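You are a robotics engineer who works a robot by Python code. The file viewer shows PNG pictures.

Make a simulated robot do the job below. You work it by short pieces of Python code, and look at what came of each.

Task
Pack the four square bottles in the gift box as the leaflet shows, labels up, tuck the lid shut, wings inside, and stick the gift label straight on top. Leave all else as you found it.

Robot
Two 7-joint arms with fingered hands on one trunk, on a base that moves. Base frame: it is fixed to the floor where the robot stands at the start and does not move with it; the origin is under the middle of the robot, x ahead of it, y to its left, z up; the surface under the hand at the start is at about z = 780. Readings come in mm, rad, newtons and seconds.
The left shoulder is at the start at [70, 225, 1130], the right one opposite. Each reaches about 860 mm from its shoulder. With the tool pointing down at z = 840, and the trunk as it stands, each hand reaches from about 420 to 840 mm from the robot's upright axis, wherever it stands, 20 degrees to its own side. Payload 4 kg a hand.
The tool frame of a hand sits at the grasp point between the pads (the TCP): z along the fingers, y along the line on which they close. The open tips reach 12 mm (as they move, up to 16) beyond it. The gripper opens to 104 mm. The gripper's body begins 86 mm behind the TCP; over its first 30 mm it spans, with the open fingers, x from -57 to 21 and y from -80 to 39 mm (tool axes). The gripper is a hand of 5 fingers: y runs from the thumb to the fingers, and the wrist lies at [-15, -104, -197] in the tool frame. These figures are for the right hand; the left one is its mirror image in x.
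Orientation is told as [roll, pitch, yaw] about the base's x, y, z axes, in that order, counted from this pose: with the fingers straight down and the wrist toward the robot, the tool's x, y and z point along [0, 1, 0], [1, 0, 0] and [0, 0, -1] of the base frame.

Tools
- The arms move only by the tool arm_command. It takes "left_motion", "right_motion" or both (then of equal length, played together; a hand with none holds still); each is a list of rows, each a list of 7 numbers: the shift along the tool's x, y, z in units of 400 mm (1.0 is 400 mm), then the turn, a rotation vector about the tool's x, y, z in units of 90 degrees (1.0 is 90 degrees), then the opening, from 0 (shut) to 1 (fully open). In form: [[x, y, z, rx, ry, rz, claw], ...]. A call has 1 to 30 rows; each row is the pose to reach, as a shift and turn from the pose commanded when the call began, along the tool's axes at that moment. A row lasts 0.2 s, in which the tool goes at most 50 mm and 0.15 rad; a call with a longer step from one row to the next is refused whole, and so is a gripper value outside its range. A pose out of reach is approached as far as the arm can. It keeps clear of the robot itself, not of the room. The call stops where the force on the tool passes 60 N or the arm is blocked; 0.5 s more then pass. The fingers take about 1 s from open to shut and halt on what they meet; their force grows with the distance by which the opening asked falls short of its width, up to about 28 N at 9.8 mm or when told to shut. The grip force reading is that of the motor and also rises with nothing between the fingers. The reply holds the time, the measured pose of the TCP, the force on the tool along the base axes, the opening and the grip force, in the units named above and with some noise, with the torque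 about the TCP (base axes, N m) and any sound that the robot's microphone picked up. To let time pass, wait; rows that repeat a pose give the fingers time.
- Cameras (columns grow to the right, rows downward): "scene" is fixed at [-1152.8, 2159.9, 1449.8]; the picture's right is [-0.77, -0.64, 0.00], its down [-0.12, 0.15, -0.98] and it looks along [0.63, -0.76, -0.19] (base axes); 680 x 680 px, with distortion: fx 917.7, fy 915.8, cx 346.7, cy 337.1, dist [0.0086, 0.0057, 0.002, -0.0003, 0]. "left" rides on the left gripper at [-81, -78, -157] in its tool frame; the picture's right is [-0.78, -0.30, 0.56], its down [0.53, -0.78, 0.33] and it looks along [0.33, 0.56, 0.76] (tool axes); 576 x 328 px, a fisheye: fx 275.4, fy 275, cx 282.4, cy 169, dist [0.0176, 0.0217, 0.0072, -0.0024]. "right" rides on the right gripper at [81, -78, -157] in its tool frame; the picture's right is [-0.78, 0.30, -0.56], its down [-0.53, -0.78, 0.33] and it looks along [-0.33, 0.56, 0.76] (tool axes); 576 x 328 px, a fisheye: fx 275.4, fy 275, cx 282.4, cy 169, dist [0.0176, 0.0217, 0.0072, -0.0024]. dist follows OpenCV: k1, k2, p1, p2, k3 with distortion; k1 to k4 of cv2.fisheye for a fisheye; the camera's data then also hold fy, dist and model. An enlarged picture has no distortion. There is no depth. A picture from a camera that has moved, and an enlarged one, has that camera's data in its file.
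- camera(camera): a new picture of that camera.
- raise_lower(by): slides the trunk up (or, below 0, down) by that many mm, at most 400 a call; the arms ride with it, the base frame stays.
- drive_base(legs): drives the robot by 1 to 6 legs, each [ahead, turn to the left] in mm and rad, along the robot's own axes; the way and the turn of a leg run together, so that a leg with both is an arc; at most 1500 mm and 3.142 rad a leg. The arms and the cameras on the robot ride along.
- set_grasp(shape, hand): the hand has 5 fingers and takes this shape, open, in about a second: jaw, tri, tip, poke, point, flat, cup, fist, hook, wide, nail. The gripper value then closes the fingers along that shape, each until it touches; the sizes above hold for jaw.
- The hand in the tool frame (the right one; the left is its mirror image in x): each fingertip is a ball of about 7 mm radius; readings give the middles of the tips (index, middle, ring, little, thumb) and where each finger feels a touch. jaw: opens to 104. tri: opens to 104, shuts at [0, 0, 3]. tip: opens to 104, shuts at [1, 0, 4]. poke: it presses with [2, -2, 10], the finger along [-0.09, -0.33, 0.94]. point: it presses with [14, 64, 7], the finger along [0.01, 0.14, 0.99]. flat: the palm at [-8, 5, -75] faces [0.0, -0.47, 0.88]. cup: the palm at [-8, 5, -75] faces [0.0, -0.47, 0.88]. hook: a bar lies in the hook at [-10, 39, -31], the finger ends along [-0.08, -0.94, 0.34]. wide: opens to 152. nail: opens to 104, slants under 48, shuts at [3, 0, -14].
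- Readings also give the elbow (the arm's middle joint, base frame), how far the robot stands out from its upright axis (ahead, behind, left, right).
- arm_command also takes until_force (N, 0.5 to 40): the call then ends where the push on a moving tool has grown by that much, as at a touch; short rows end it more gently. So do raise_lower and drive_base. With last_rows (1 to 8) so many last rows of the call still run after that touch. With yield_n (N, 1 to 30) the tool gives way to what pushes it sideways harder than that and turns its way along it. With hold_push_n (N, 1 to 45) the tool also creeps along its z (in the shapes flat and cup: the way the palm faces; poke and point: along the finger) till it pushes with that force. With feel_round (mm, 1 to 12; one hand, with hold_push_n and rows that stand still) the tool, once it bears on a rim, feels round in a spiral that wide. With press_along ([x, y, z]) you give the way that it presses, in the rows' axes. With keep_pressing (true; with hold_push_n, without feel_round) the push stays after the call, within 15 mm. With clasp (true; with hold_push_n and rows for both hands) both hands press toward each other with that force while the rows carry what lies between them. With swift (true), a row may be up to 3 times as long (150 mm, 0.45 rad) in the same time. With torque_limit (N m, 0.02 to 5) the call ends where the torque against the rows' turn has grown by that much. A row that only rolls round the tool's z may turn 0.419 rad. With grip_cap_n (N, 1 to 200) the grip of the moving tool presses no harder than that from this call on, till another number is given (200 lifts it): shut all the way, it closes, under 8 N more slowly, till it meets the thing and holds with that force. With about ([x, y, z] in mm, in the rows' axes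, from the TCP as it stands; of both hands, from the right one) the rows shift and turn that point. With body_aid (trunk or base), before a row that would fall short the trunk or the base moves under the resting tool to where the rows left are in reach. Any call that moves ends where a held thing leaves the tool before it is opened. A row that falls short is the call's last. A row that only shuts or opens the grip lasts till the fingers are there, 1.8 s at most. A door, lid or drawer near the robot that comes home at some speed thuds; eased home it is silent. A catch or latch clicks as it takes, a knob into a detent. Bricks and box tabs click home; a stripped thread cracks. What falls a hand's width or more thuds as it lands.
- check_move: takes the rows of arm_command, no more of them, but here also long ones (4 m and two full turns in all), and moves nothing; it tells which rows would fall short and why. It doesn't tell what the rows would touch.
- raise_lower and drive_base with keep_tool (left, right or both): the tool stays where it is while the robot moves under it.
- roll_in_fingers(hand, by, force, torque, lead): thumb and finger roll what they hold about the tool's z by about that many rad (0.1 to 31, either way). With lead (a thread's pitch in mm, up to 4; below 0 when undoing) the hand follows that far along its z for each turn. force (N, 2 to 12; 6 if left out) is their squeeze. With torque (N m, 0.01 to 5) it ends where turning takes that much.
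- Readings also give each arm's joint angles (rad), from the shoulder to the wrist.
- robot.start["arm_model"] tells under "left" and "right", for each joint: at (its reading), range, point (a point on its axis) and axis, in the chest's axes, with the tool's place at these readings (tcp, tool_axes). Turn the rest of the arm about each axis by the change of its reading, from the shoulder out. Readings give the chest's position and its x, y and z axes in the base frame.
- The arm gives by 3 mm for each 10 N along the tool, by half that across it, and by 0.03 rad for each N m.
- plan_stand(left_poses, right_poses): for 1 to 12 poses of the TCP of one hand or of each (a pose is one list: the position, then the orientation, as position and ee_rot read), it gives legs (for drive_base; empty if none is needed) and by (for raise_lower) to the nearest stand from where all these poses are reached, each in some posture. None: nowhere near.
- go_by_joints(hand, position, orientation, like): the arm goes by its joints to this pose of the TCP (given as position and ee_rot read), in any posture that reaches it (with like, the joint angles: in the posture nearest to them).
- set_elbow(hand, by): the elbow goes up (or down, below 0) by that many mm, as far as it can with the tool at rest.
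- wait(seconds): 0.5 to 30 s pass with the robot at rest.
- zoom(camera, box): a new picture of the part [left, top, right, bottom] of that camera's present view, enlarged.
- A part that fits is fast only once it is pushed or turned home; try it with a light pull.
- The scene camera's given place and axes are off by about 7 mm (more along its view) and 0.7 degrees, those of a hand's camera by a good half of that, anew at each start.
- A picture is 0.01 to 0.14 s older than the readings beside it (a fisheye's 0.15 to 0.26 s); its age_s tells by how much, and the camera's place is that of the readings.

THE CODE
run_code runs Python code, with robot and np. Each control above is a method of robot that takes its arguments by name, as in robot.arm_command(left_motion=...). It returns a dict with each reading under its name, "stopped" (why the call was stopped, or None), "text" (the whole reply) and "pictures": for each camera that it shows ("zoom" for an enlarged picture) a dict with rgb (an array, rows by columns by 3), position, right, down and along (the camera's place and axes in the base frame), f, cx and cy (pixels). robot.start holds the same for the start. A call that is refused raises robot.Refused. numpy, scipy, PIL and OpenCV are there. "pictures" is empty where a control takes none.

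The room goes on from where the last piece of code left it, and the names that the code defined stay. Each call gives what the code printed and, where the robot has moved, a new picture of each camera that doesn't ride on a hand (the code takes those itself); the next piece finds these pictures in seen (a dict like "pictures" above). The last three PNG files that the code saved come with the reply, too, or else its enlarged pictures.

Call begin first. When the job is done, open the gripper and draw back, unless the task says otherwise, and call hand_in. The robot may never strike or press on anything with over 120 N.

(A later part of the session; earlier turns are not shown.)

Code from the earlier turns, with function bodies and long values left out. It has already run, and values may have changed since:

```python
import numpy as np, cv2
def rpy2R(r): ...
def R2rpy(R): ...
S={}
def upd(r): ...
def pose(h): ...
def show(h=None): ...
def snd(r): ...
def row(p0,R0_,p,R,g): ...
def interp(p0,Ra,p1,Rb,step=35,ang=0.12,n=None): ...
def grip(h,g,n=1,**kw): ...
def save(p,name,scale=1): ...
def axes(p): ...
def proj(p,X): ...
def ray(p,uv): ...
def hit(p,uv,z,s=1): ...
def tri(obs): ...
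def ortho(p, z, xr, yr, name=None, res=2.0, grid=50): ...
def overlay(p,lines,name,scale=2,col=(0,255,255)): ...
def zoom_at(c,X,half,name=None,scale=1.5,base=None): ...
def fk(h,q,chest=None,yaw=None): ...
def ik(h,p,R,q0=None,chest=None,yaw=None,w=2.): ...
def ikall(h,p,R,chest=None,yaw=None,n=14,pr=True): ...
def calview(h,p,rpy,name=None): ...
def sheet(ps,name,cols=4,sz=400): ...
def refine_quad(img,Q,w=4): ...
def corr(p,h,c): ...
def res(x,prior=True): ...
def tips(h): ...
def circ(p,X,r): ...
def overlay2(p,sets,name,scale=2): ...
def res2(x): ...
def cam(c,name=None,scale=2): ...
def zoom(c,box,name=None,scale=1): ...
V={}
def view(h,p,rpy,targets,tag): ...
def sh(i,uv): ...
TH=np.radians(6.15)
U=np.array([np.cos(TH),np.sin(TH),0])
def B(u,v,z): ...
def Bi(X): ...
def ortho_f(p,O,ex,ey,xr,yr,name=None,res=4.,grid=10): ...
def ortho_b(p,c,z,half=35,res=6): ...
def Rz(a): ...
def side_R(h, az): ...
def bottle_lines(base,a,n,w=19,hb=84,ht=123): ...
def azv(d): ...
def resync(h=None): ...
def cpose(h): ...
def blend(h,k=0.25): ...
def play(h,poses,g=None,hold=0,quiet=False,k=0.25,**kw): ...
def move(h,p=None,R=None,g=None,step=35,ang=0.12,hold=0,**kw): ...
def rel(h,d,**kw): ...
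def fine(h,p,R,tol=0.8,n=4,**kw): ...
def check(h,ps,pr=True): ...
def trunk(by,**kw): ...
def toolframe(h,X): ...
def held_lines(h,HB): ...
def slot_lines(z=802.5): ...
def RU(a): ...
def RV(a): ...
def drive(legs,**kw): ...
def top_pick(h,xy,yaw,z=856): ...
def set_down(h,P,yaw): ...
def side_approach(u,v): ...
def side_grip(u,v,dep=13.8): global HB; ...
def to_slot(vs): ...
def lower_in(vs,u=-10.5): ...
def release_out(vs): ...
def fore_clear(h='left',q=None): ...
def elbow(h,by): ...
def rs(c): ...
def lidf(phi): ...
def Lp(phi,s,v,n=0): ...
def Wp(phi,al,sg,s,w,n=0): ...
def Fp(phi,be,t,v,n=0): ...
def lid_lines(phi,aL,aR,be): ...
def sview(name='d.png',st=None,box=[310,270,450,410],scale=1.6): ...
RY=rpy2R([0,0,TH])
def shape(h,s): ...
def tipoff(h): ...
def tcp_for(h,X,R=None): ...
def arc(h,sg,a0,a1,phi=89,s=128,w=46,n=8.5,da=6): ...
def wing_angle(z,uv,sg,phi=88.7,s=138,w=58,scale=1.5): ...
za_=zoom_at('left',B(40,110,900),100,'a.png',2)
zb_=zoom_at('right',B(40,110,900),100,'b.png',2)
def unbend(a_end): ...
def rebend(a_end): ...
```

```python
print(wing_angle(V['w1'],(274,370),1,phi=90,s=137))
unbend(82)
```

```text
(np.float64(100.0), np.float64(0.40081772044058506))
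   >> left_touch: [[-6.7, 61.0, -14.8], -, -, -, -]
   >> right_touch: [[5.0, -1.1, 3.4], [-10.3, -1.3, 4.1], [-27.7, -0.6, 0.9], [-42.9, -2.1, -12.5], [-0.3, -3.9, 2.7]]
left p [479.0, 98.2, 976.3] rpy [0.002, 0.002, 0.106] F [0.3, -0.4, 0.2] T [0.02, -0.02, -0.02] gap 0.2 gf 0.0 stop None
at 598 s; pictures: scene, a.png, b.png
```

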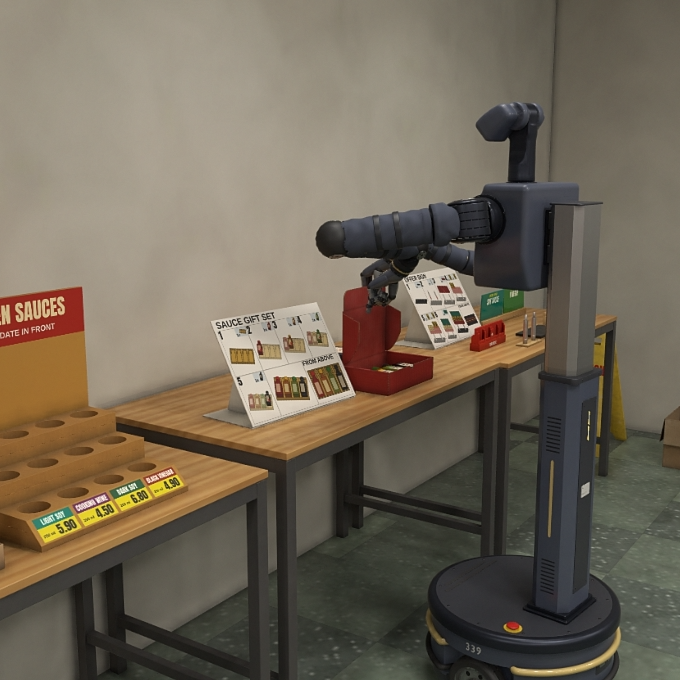

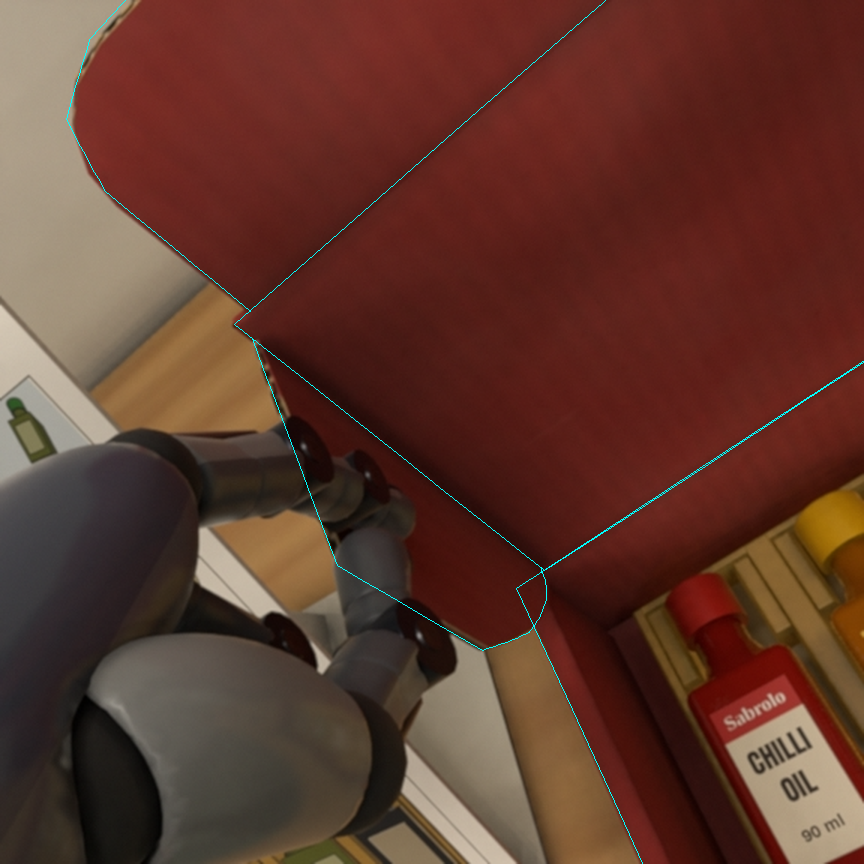

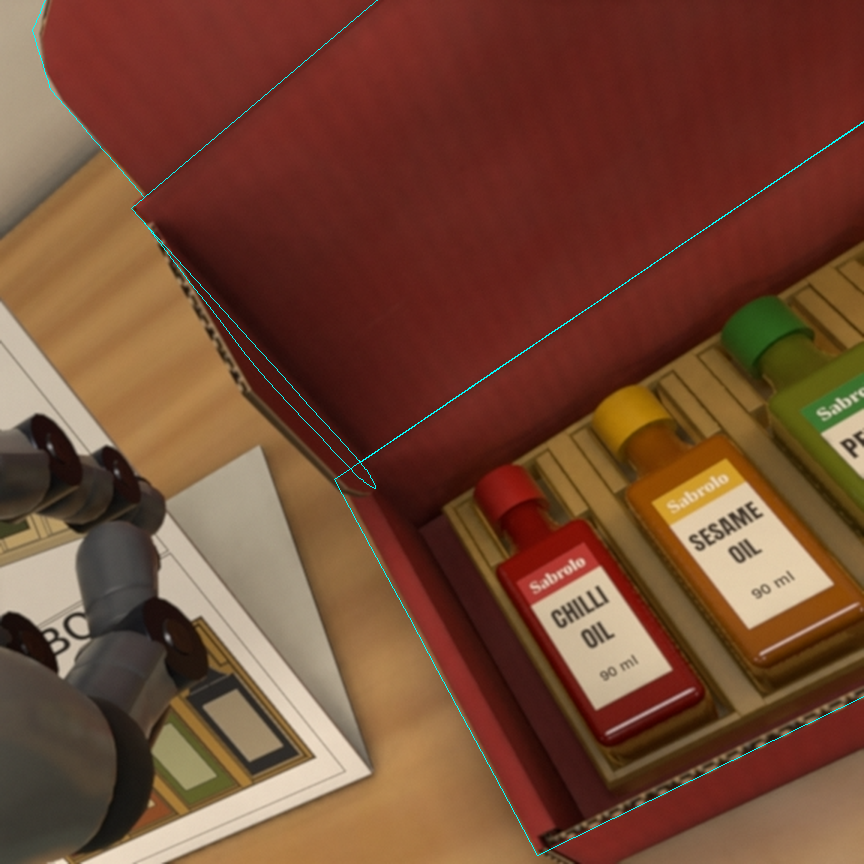

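```python
print(wing_angle(V['w1'],(246,391),1,phi=90,s=137))
def rebend(a_end):
    move('left',tcp_for('left',Wp(90,62,1,180,44,9)),RY,step=12,quiet=True)
    r=move('left',tcp_for('left',Wp(90,62,1,128,44,9)),RY,step=5,until_force=2.5,quiet=True)
    if r['stopped']: return
    ps=arc('left',1,66,90,phi=90,w=44)+[(tcp_for('left',Wp(90,a,1,128,w,8.5)),RY) for a,w in zip(np.linspace(94,a_end,11),np.linspace(44,42,11))]
    r=play('left',ps,hold=3,until_force=6)
    upd(robot.wait(seconds=1))
    r=play('left',arc('left',1,a_end-6,62,phi=90,w=44,da=8),quiet=True)
    move('left',tcp_for('left',B(30,160,1030)),RY,step=12,quiet=True)
    move('left',tcp_for('left',B(-20,150,1030)),RY,step=12,quiet=True,hold=1)
    upd(robot.wait(seconds=0.5))
    z=zoom_at('left',B(40,110,900),100);V['w1']=z
    overlay2(z,[(z,lid_lines(90,96,95,0),(0,255,255))],'b.png',1.5);
rebend(127.5)
```

```text
(np.float64(90.0), np.float64(0.79039673518817))
   >> left_touch: [[-19.0, 67.8, -2.8], -, -, -, -]
   >> right_touch: [[5.7, -0.6, 4.3], [-10.9, -1.3, 3.9], [-29.0, -1.5, -0.1], [-43.0, -2.1, -11.9], [0.4, -3.5, 2.8]]
left p [481.3, 82.2, 976.4] rpy [0.0, -0.001, 0.112] F [-1.4, 1.3, -0.8] T [0.01, 0.04, 0.07] gap 0.0 gf 0.0 stop None
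at 613 s; pictures: scene, b.png
```

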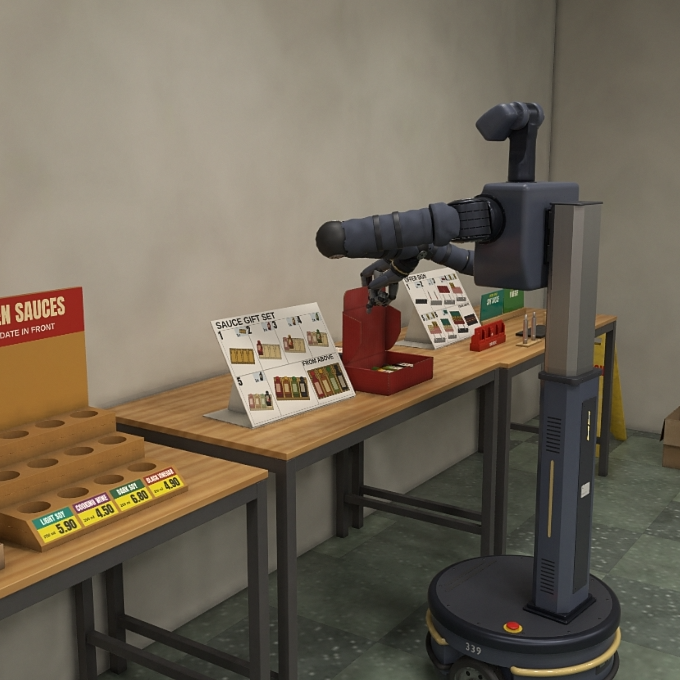

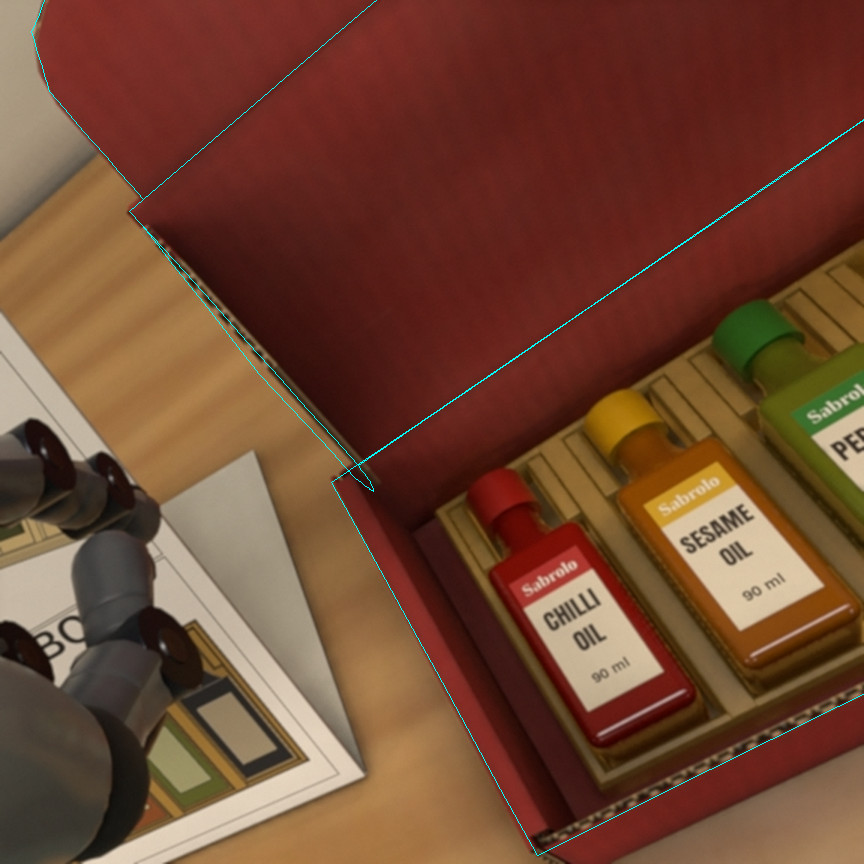

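```python
print(wing_angle(V['w1'],(275,366),1,phi=90,s=137))
unbend(94.5)
```

```text
(np.float64(100.5), np.float64(0.3220837655258335))
   >> right_touch: [[6.4, -1.1, 4.7], [-11.4, -0.5, 4.0], [-27.6, -1.6, 1.0], [-43.3, -1.5, -11.5], [0.0, -4.4, 2.4]]
left p [480.7, 89.2, 976.4] rpy [0.0, -0.002, 0.107] F [-1.5, -0.9, 0.6] T [-0.03, -0.01, 0.0] gap 96.4 gf 0.1 stop None
at 627 s; pictures: scene, a.png, b.png
```

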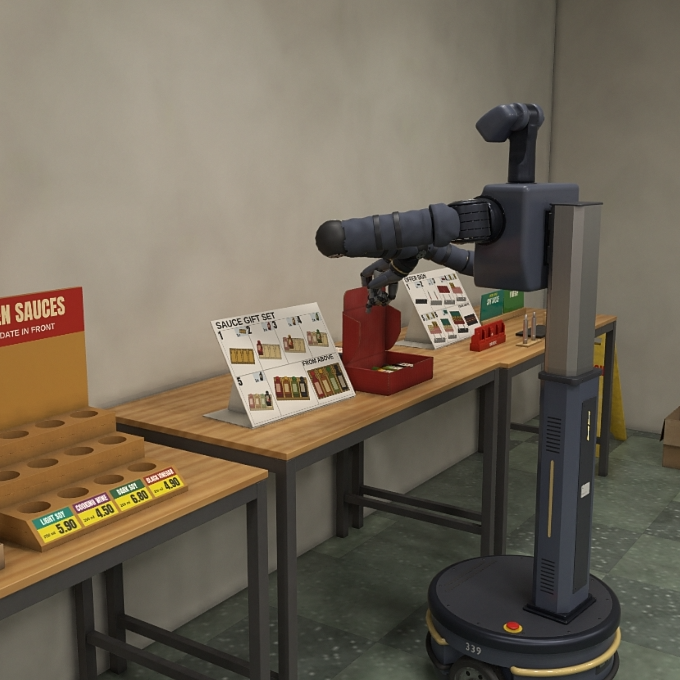

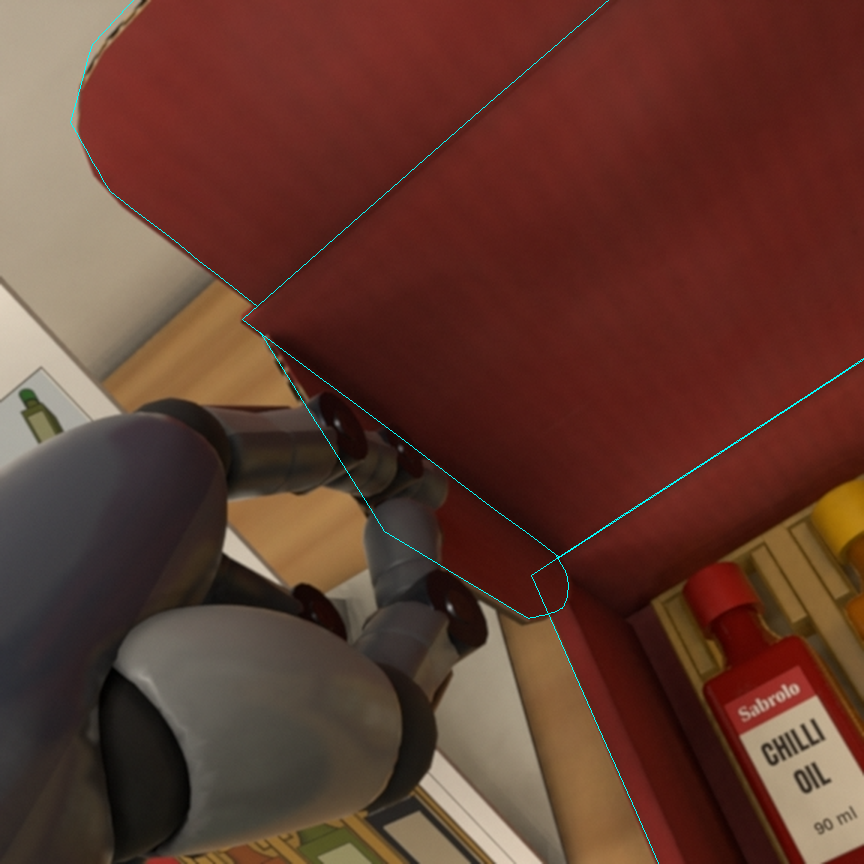

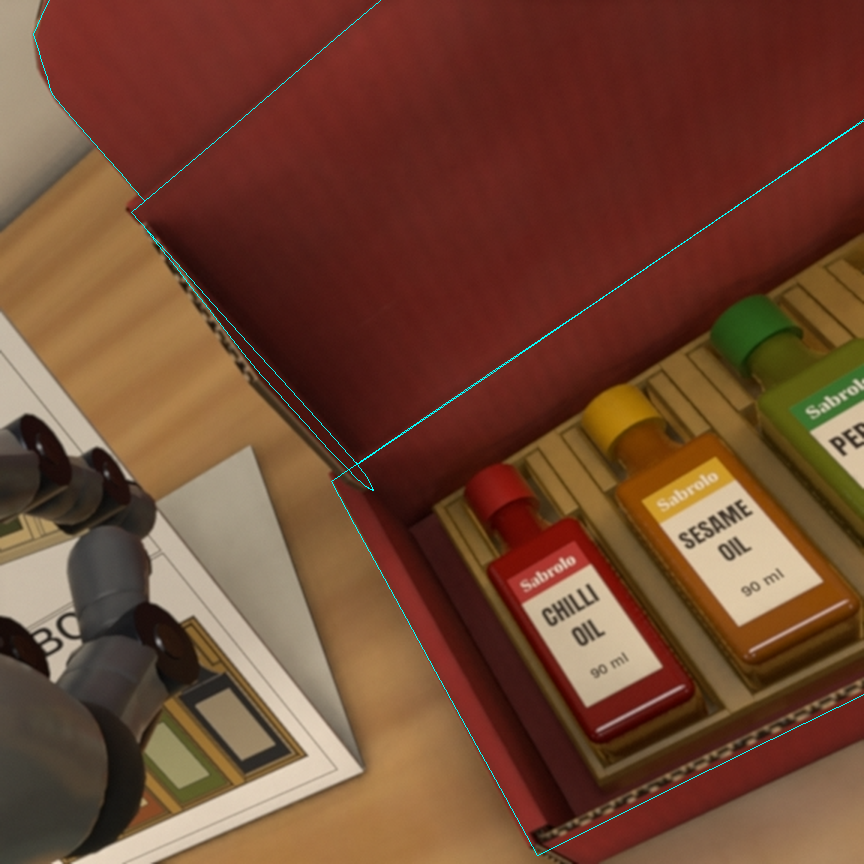

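```python
print(wing_angle(V['w1'],(251,378),1,phi=90,s=137))
move('left',tcp_for('left',B(0,200,1120)),RY,quiet=True)
grip('right',40/104,n=3,grip_cap_n=200)
move('right',B(84,-45,1125),RY,step=12,quiet=True)
move('right',B(-40,-120,1100),RY,quiet=True)
shape('right','point')
def tipoff(h): return np.array([14. if h=='right' else -14.,62.2,0.])
RP=rpy2R([0,-np.radians(62),TH]);print(RP.T.round(2))
ps=[(tcp_for('right',B(20,-60,1010),RP),RP),(tcp_for('right',B(40,0,998),RP),RP),(tcp_for('right',B(75,0,998),RP),RP),(tcp_for('right',B(-40,0,985),RP),RP)]
r=check('right',ps)
if 'every' in r['text']:
    move('right',tcp_for('right',B(10,-60,1005),RP),RP,ang=0.1,quiet=True)
    move('right',tcp_for('right',B(55,0,998),RP),RP,step=15,quiet=True)
    fine('right',tcp_for('right',B(62,0,998),RP),RP,n=2,tol=1.2)
    print(Bi(tips('right')[0]),S['right_elbow'])
    check('left',[(tcp_for('left',B(102,0,1120)),RY),(tcp_for('left',B(102,0,1062)),RY),(tcp_for('left',B(40,0,990)),RY)])
sview('d.png',(90,94,95,0));
```

```text
(np.float64(93.5), np.float64(5.812497232602293))
right p [606.1, -67.4, 1028.6] rpy [0.0, 0.002, 0.108] F [0.2, -0.3, 0.2] T [-0.03, -0.04, 0.04] gap 36.8 gf 0.1 stop None
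[[-0.11  0.99  0.  ]
 [ 0.47  0.05  0.88]
 [ 0.88  0.09 -0.47]]
every row is in reach
right p [550.8, -41.1, 941.4] rpy [0.007, -1.08, 0.105] F [0.3, 0.8, 0.1] T [0.03, 0.01, -0.01] gap 0.1 gf 0.1 stop None
   err [ 1.86  1.45 -1.68] [3.05 2.44 3.84]
[ 64.1    1.27 997.42] [148.2, -326.6, 1005.6]
every row is in reach
at 641 s; pictures: scene, d.png
```

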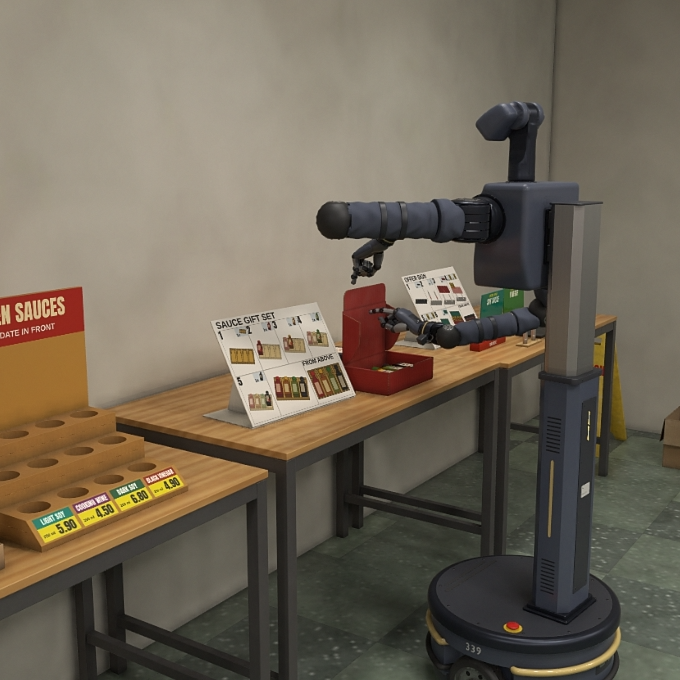

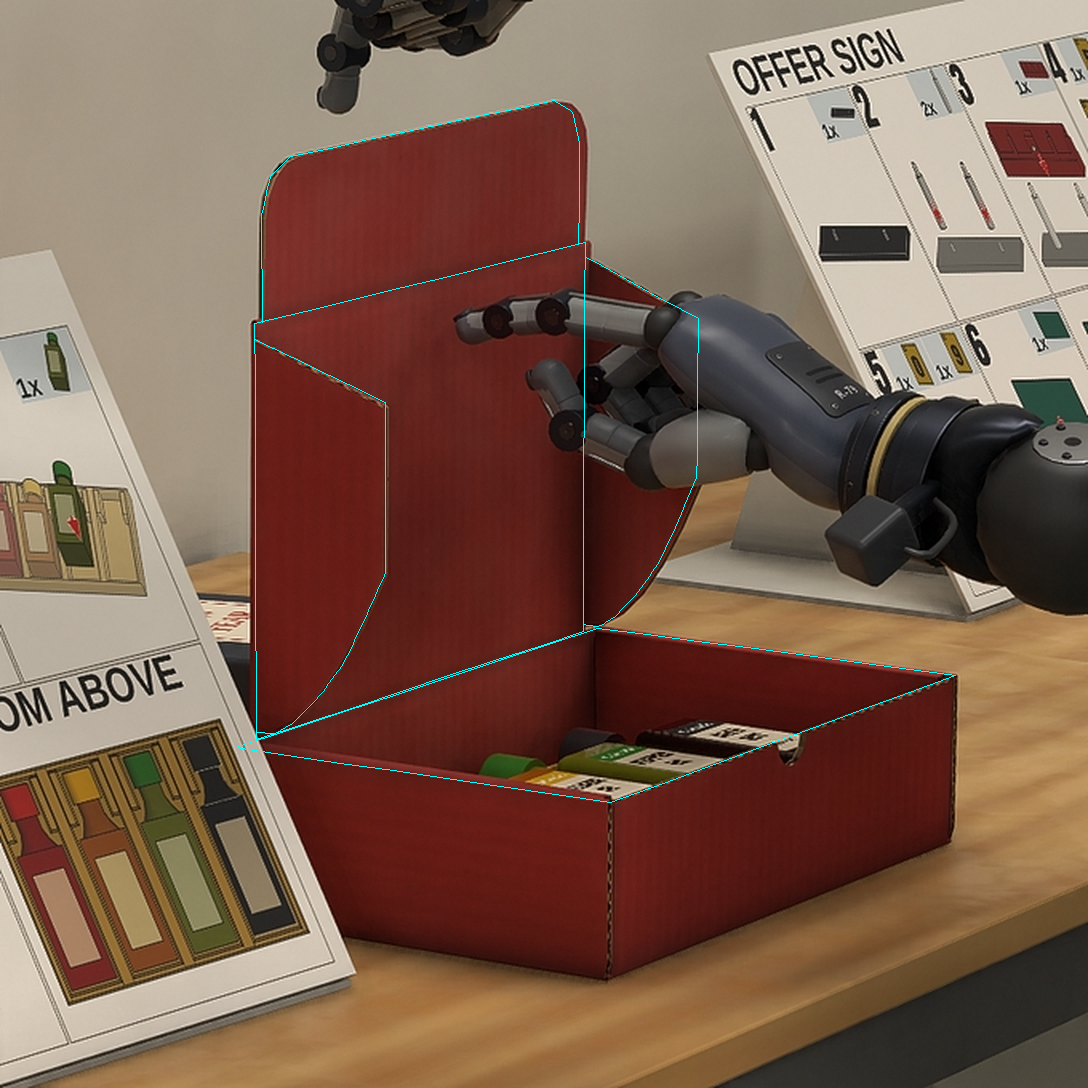

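```python
move('right',tcp_for('right',B(75,0,996),RP),RP,step=3,hold=1);print(Bi(tips('right')[0]))
move('left',tcp_for('left',B(60,80,1125)),RY,quiet=True)
move('left',tcp_for('left',B(101,0,1110)),RY,quiet=True)
r=move('left',tcp_for('left',B(101,0,1063)),RY,step=5,until_force=2.5);print(Bi(tips('left')[0]))
def farc(b0,b1,t=48,n=8.5,phi=89,db=6):
    N=int(np.ceil(abs(b1-b0)/db))
    return [(tcp_for('left',Fp(phi,b,t,0,n)),RY) for b in np.linspace(b0,b1,N+1)]
if not r['stopped']:
    r=play('left',farc(0,40,n=10),hold=3,until_force=10);print(S['right_wrist_force'],Bi(tips('left')[0]),Bi(tips('right')[0]))
    sview('c.png',(89,94,95,40));
if not r['stopped']:
    r=play('left',farc(42,76),hold=3,until_force=8);print(S['right_wrist_force'],Bi(tips('left')[0]),Bi(tips('right')[0]))
sview('d.png',(89,94,95,76));
```

```text
right p [563.0, -41.8, 940.2] rpy [0.006, -1.078, 0.107] F [0.2, -0.3, -0.4] T [0.02, -0.05, -0.01] gap 0.1 gf 0.0 stop None
[ 76.25  -0.67 996.16]
left p [551.7, -14.3, 1062.9] rpy [0.002, 0.001, 0.107] F [-0.6, -0.1, -1.0] T [-0.04, 0.0, 0.02] gap 96.4 gf 0.0 stop None
[ 100.56   -1.13 1064.01]
   >> left_touch: [[-14.1, 57.7, 1.3], -, -, -, -]
   >> right_touch: [[10.3, 67.9, 5.0], -, -, -, -]
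left p [511.3, -20.0, 1058.2] rpy [0.0, -0.007, 0.113] F [6.9, 0.3, 0.8] T [-0.03, -0.07, 0.07] gap 96.4 gf 0.1 stop None
[-10.1, -1.1, -0.1] [  59.86   -2.09 1059.83] [ 70.45   0.52 995.04]
   >> left_touch: [[-14.1, 59.0, 6.7], -, -, -, -]
   >> right_touch: [[10.2, 69.1, 5.3], -, -, -, -]
left p [488.0, -20.2, 1036.3] rpy [-0.003, -0.009, 0.105] F [3.5, 0.9, 4.9] T [-0.02, -0.26, 0.1] gap 96.4 gf 0.0 stop None
[-6.1, -0.2, -1.4] [  34.78    0.71 1035.48] [ 73.03  -0.25 997.19]
at 654 s; pictures: scene, c.png, d.png
```

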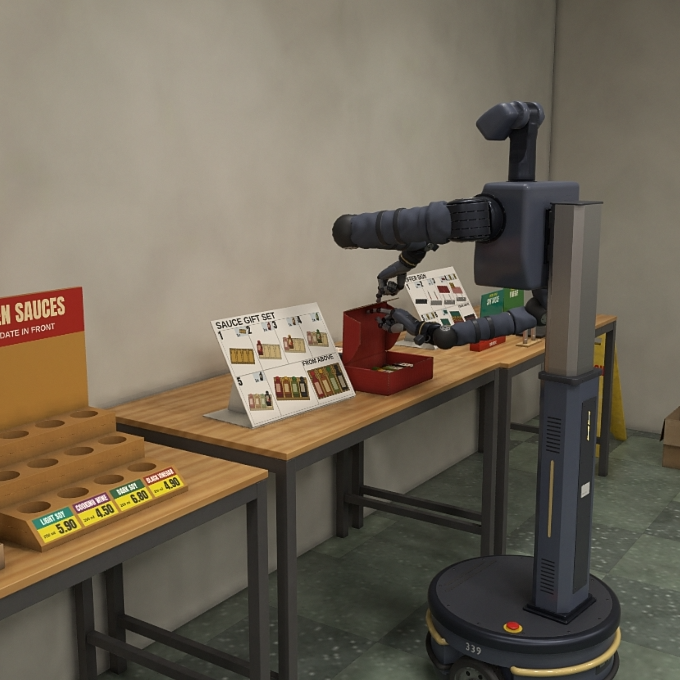

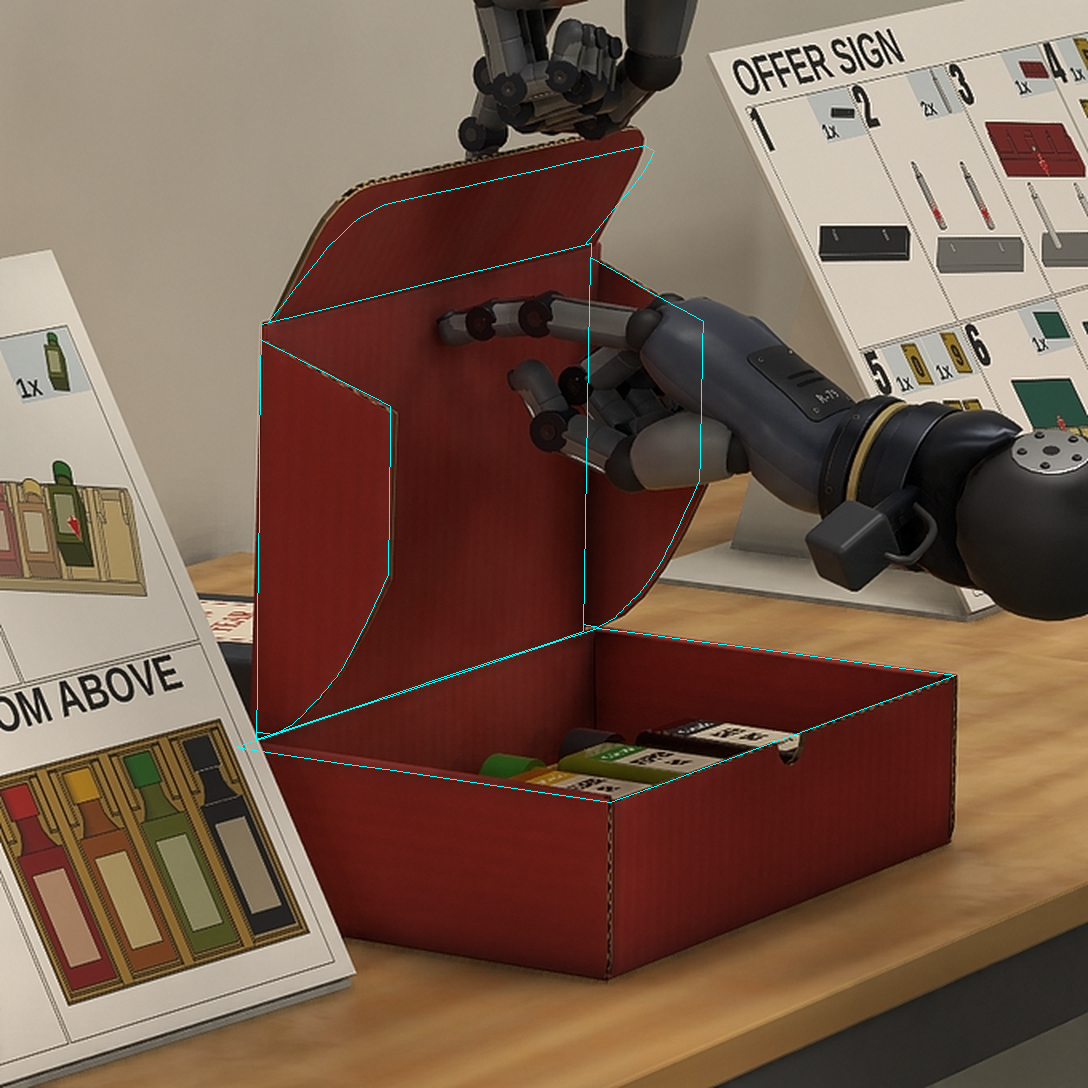

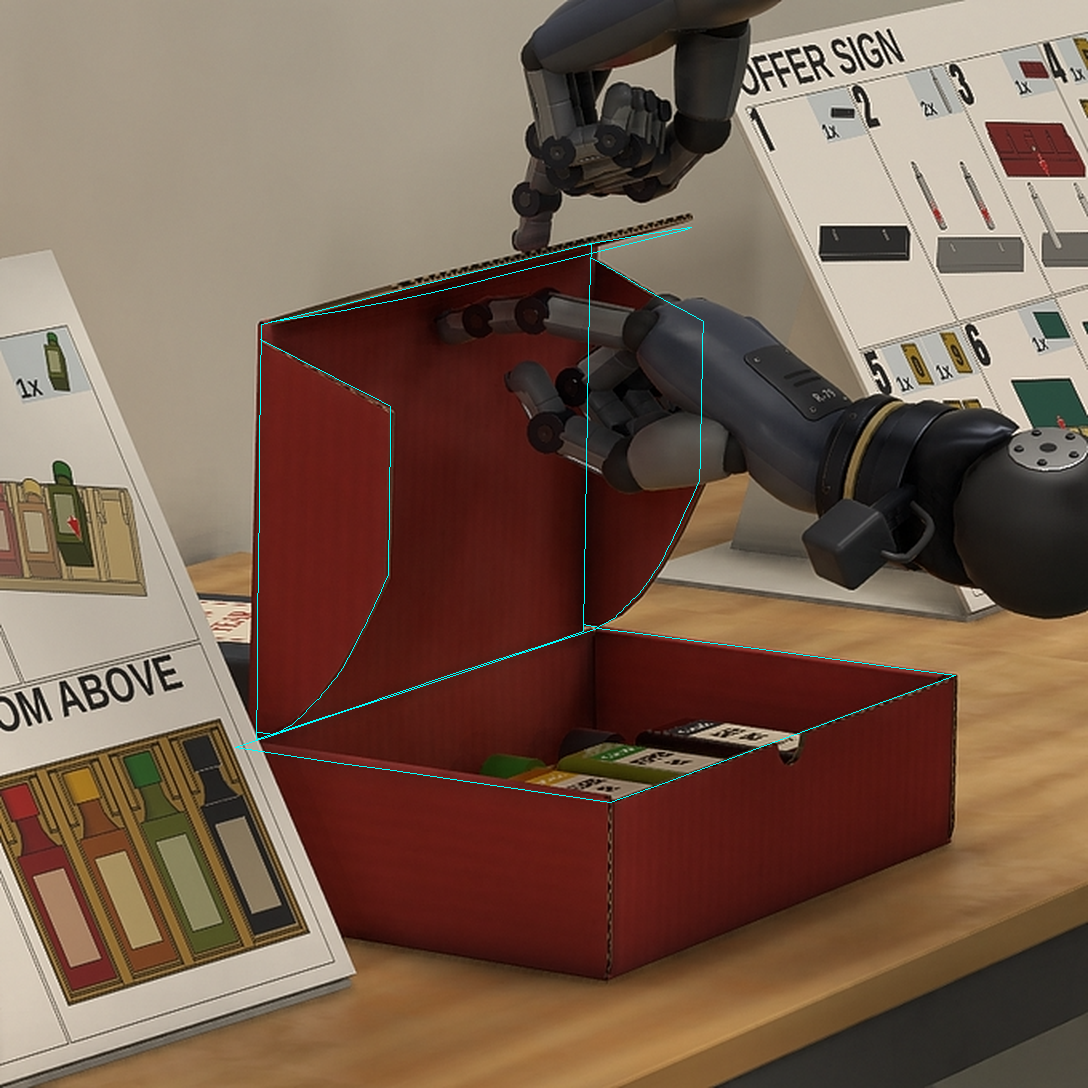

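```python
r=move('right',tcp_for('right',B(73.5,0,962),RP),RP,step=4,hold=1);print(Bi(tips('right')[0]))
r=play('left',farc(80,104,t=47),hold=3,until_force=8);print(S['right_wrist_force'],Bi(tips('left')[0]),Bi(tips('right')[0]))
sview('c.png',(89,94,95,104));
if not r['stopped']:
    move('right',tcp_for('right',B(-20,-10,955),RP),RP,step=10,hold=1)
sview('d.png',(89,94,95,104));
```

```text
>> left_touch: [[-14.5, 60.2, 4.5], -, -, -, -]
   >> right_touch: [[9.6, 67.8, 6.2], -, -, -, -]
right p [559.0, -41.6, 908.9] rpy [-0.004, -1.083, 0.109] F [-1.5, 0.7, -0.7] T [0.01, -0.06, 0.03] gap 95.9 gf 0.0 stop None
[ 70.4   -0.68 962.79]
   >> left_touch: [[-12.2, 67.8, 4.4], -, -, -, -]
   >> right_touch: [[10.2, 70.6, 4.9], -, -, -, -]
left p [483.1, -20.1, 1011.9] rpy [-0.007, -0.014, 0.104] F [-0.7, 0.5, 5.1] T [-0.04, -0.37, 0.09] gap 96.4 gf 0.0 stop None
[-0.5, 0.4, -0.3] [  33.38    1.67 1013.39] [ 74.42  -0.35 963.3 ]
   >> left_touch: [[-13.1, 68.4, 5.3], -, -, -, -]
right p [467.9, -60.2, 900.0] rpy [-0.004, -1.08, 0.107] F [0.0, -0.7, -0.3] T [0.02, 0.02, 0.01] gap 95.9 gf 0.1 stop None
at 661 s; pictures: scene, c.png, d.png
```

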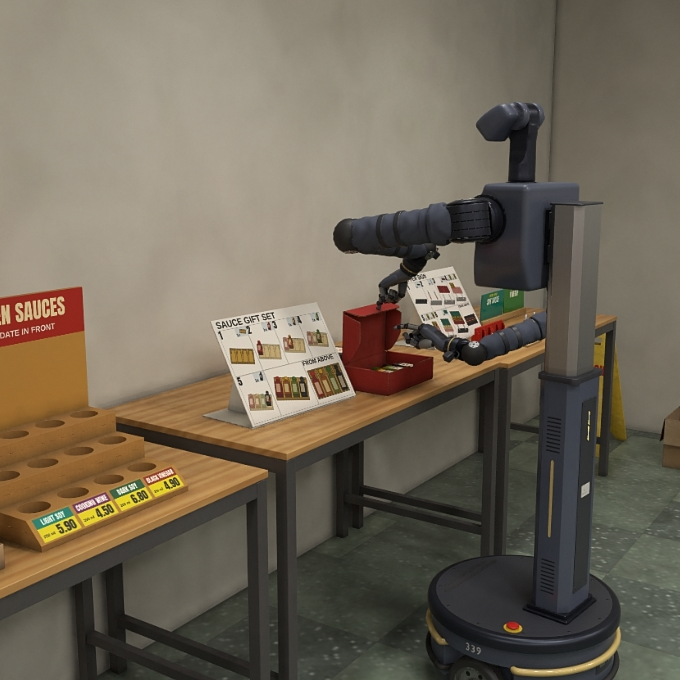

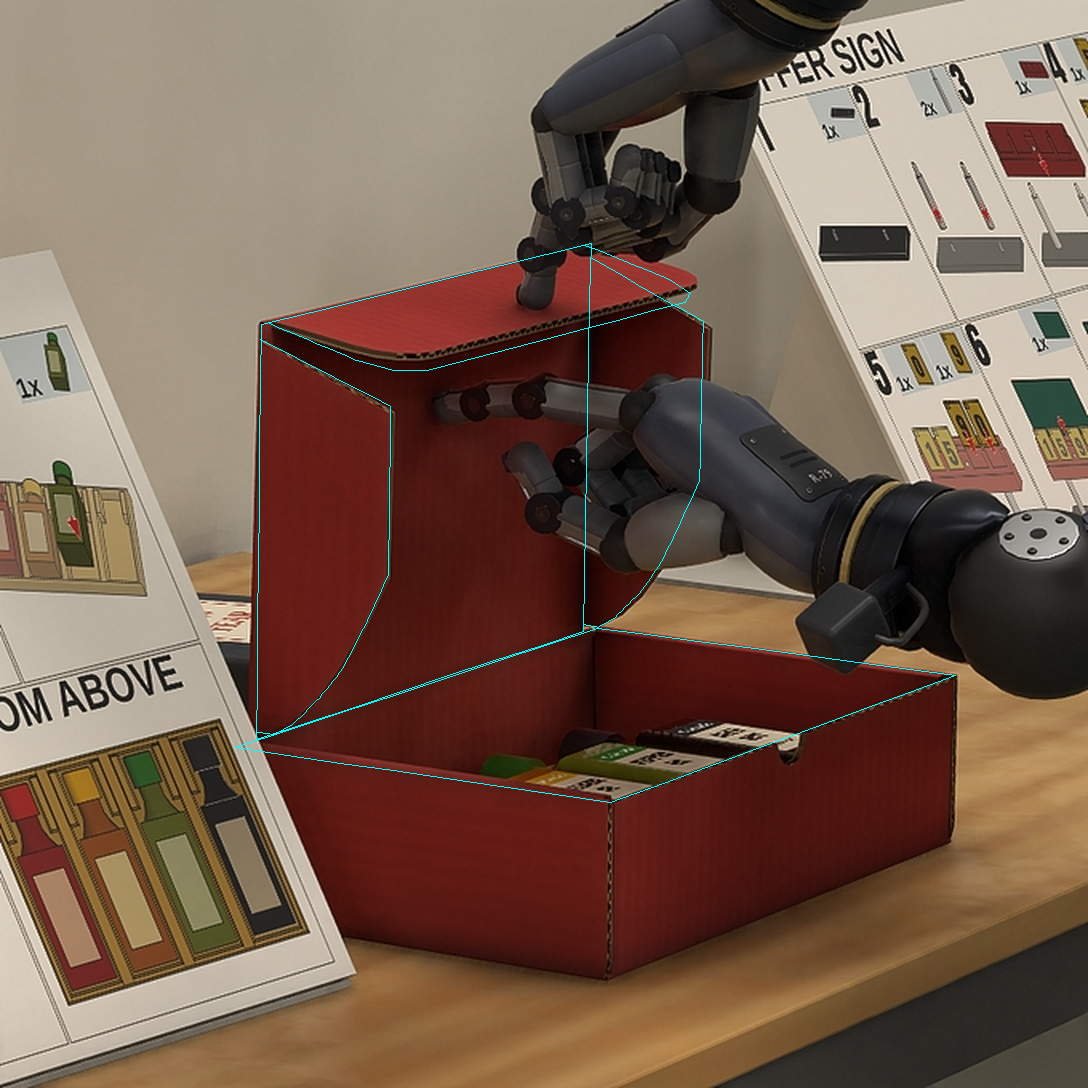

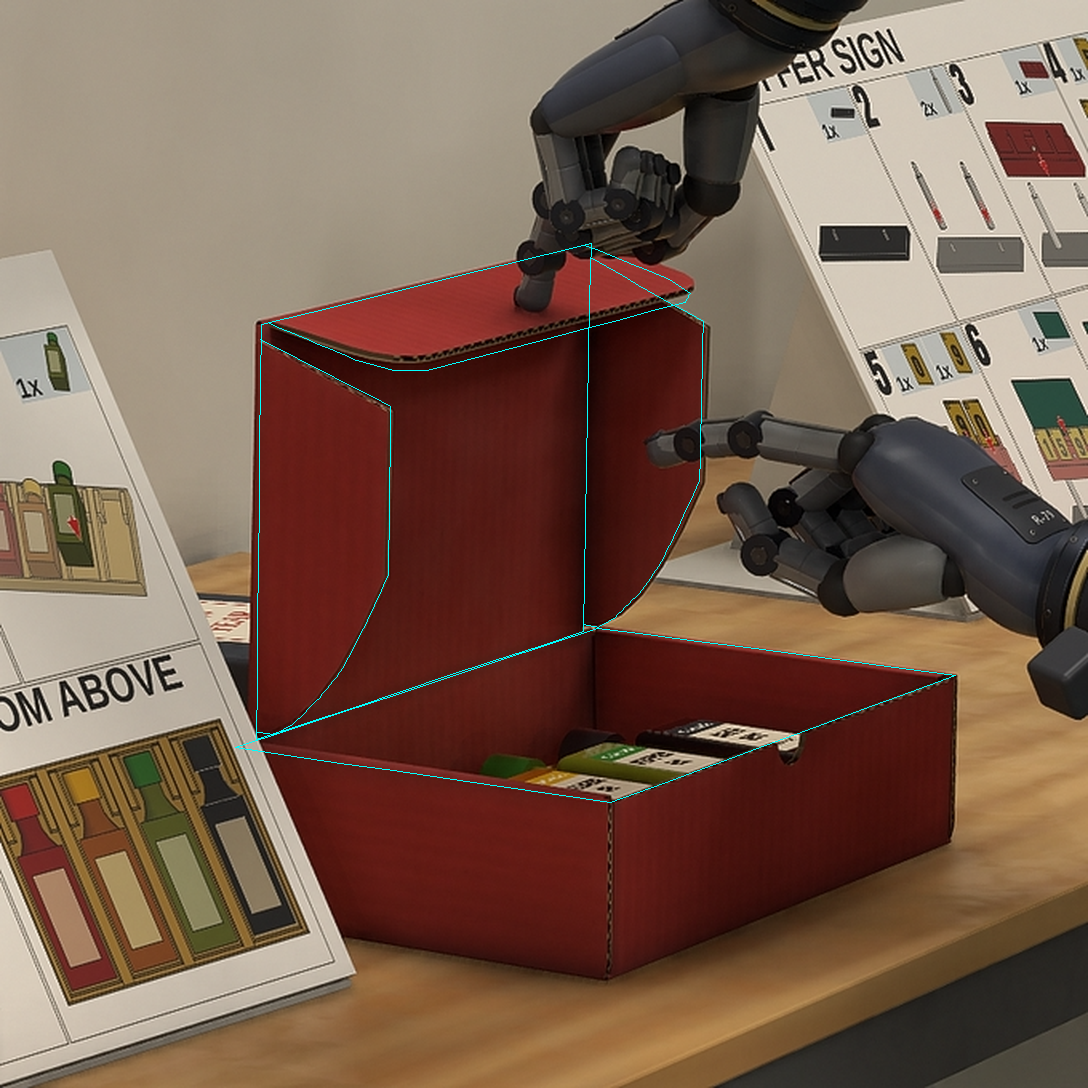

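```python
r=play('left',farc(107,120,t=46,db=4),hold=3,until_force=8);print(Bi(tips('left')[0]))
sview('c.png',(89,94,95,116));
if not r['stopped']:
    r=play('left',farc(123,135,t=45,db=4),hold=3,until_force=8);print(Bi(tips('left')[0]))
sview('d.png',(89,94,95,130));
```

```text
>> left_touch: [[-11.0, 69.6, 5.1], -, -, -, -]
left p [487.7, -21.5, 997.3] rpy [0.003, -0.003, 0.103] F [-1.3, 1.0, 5.1] T [-0.03, -0.32, 0.05] gap 0.1 gf 0.0 stop None
[ 36.9   -1.48 997.94]
   >> left_touch: [[-11.6, 67.0, 5.8], -, -, -, -]
left p [494.8, -19.2, 988.9] rpy [0.003, -0.003, 0.101] F [-1.2, -0.5, 4.2] T [-0.02, -0.26, 0.0] gap 96.1 gf 0.1 stop None
[ 42.78   0.53 988.24]
at 665 s; pictures: scene, c.png, d.png
```

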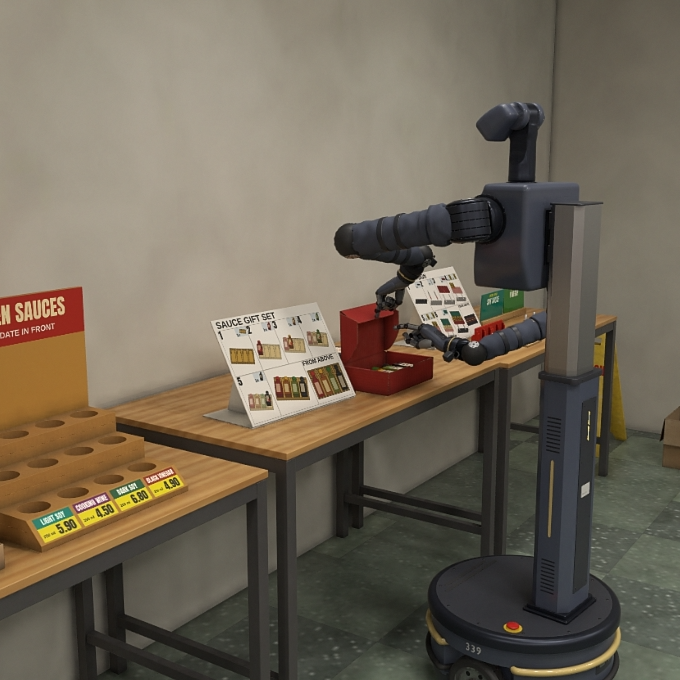

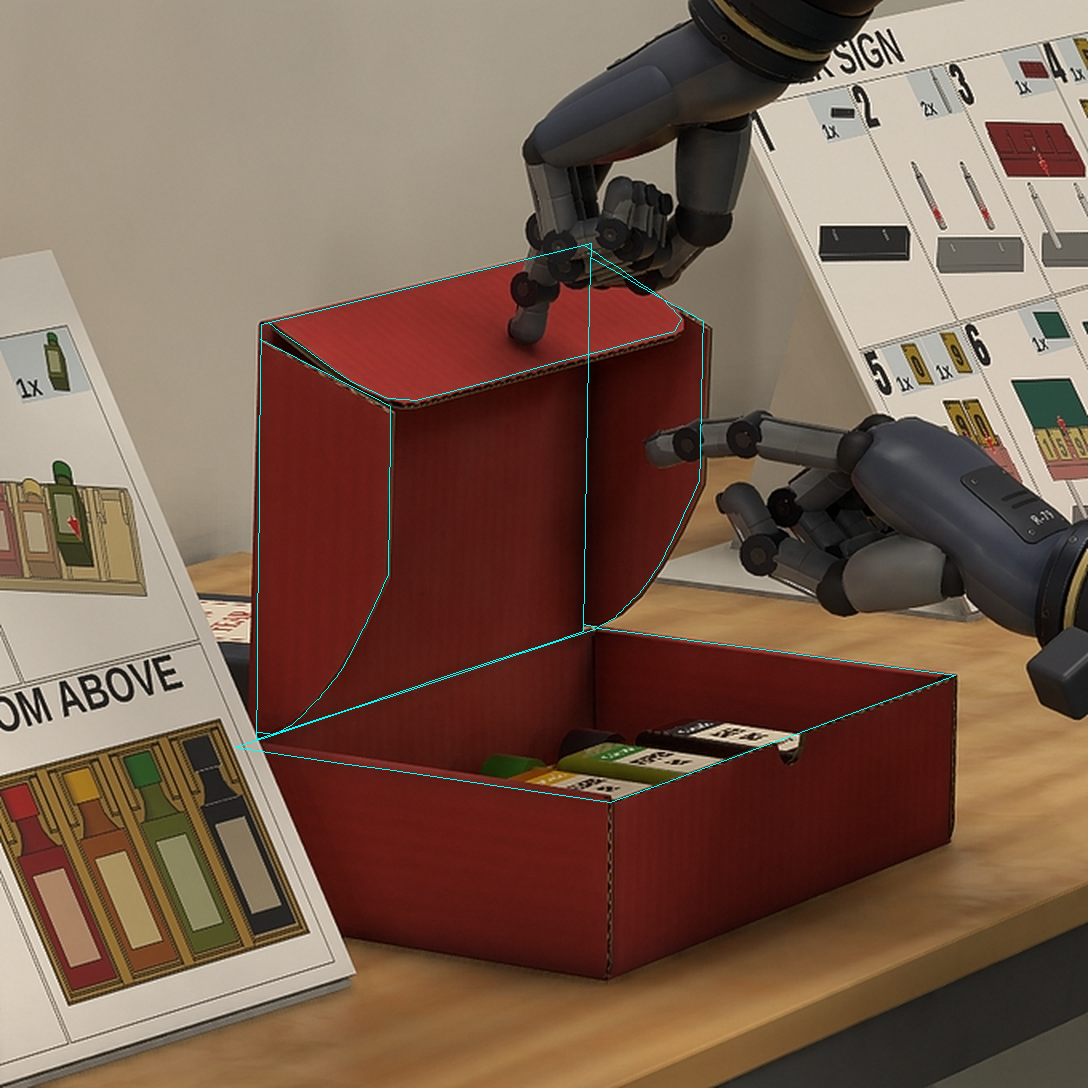

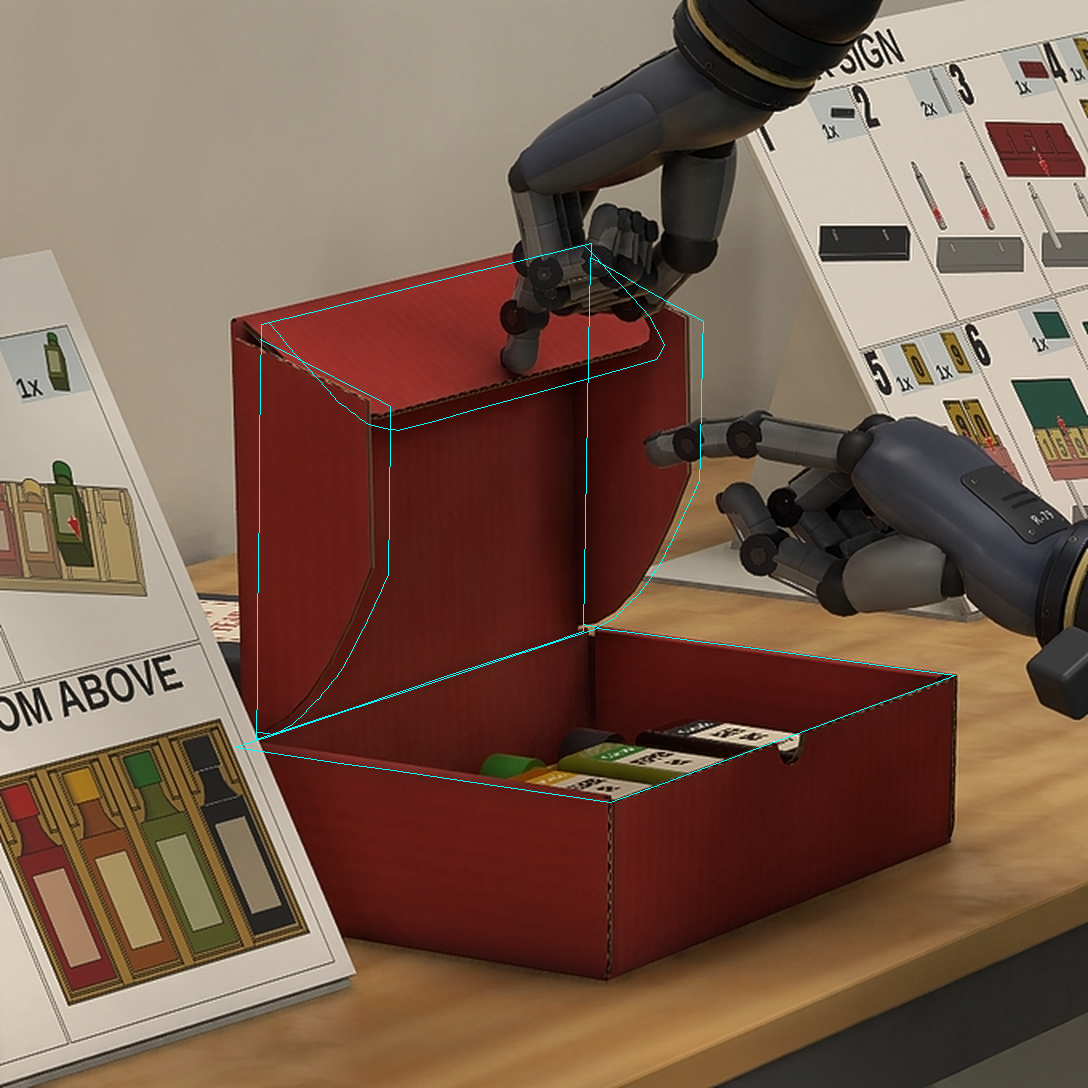

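```python
upd(robot.wait(seconds=1))
play('left',farc(130,66,t=46,db=7,phi=90),hold=1)
move('left',tcp_for('left',B(20,60,1080)),RY,step=15,quiet=True)
move('right',tcp_for('right',B(-70,-60,985),RP),RP,step=15,quiet=True,hold=1)
upd(robot.wait(seconds=1))
zs=sview('d.png',(91,94,95,95));
zl_=zoom_at('left',B(40,20,980),150);overlay2(zl_,[(zl_,lid_lines(91,94,95,95),(0,255,255))],'a.png',2);
zr_=zoom_at('right',B(40,0,950),150);overlay2(zr_,[(zr_,lid_lines(91,94,95,95),(0,255,255))],'b.png',2);
```

```text
left p [497.8, -18.8, 1037.7] rpy [-0.003, 0.008, 0.108] F [-0.1, -0.1, -0.1] T [0.02, 0.01, -0.01] gap 0.0 gf 0.2 stop None
at 673 s; pictures: scene, d.png, a.png, b.png
```

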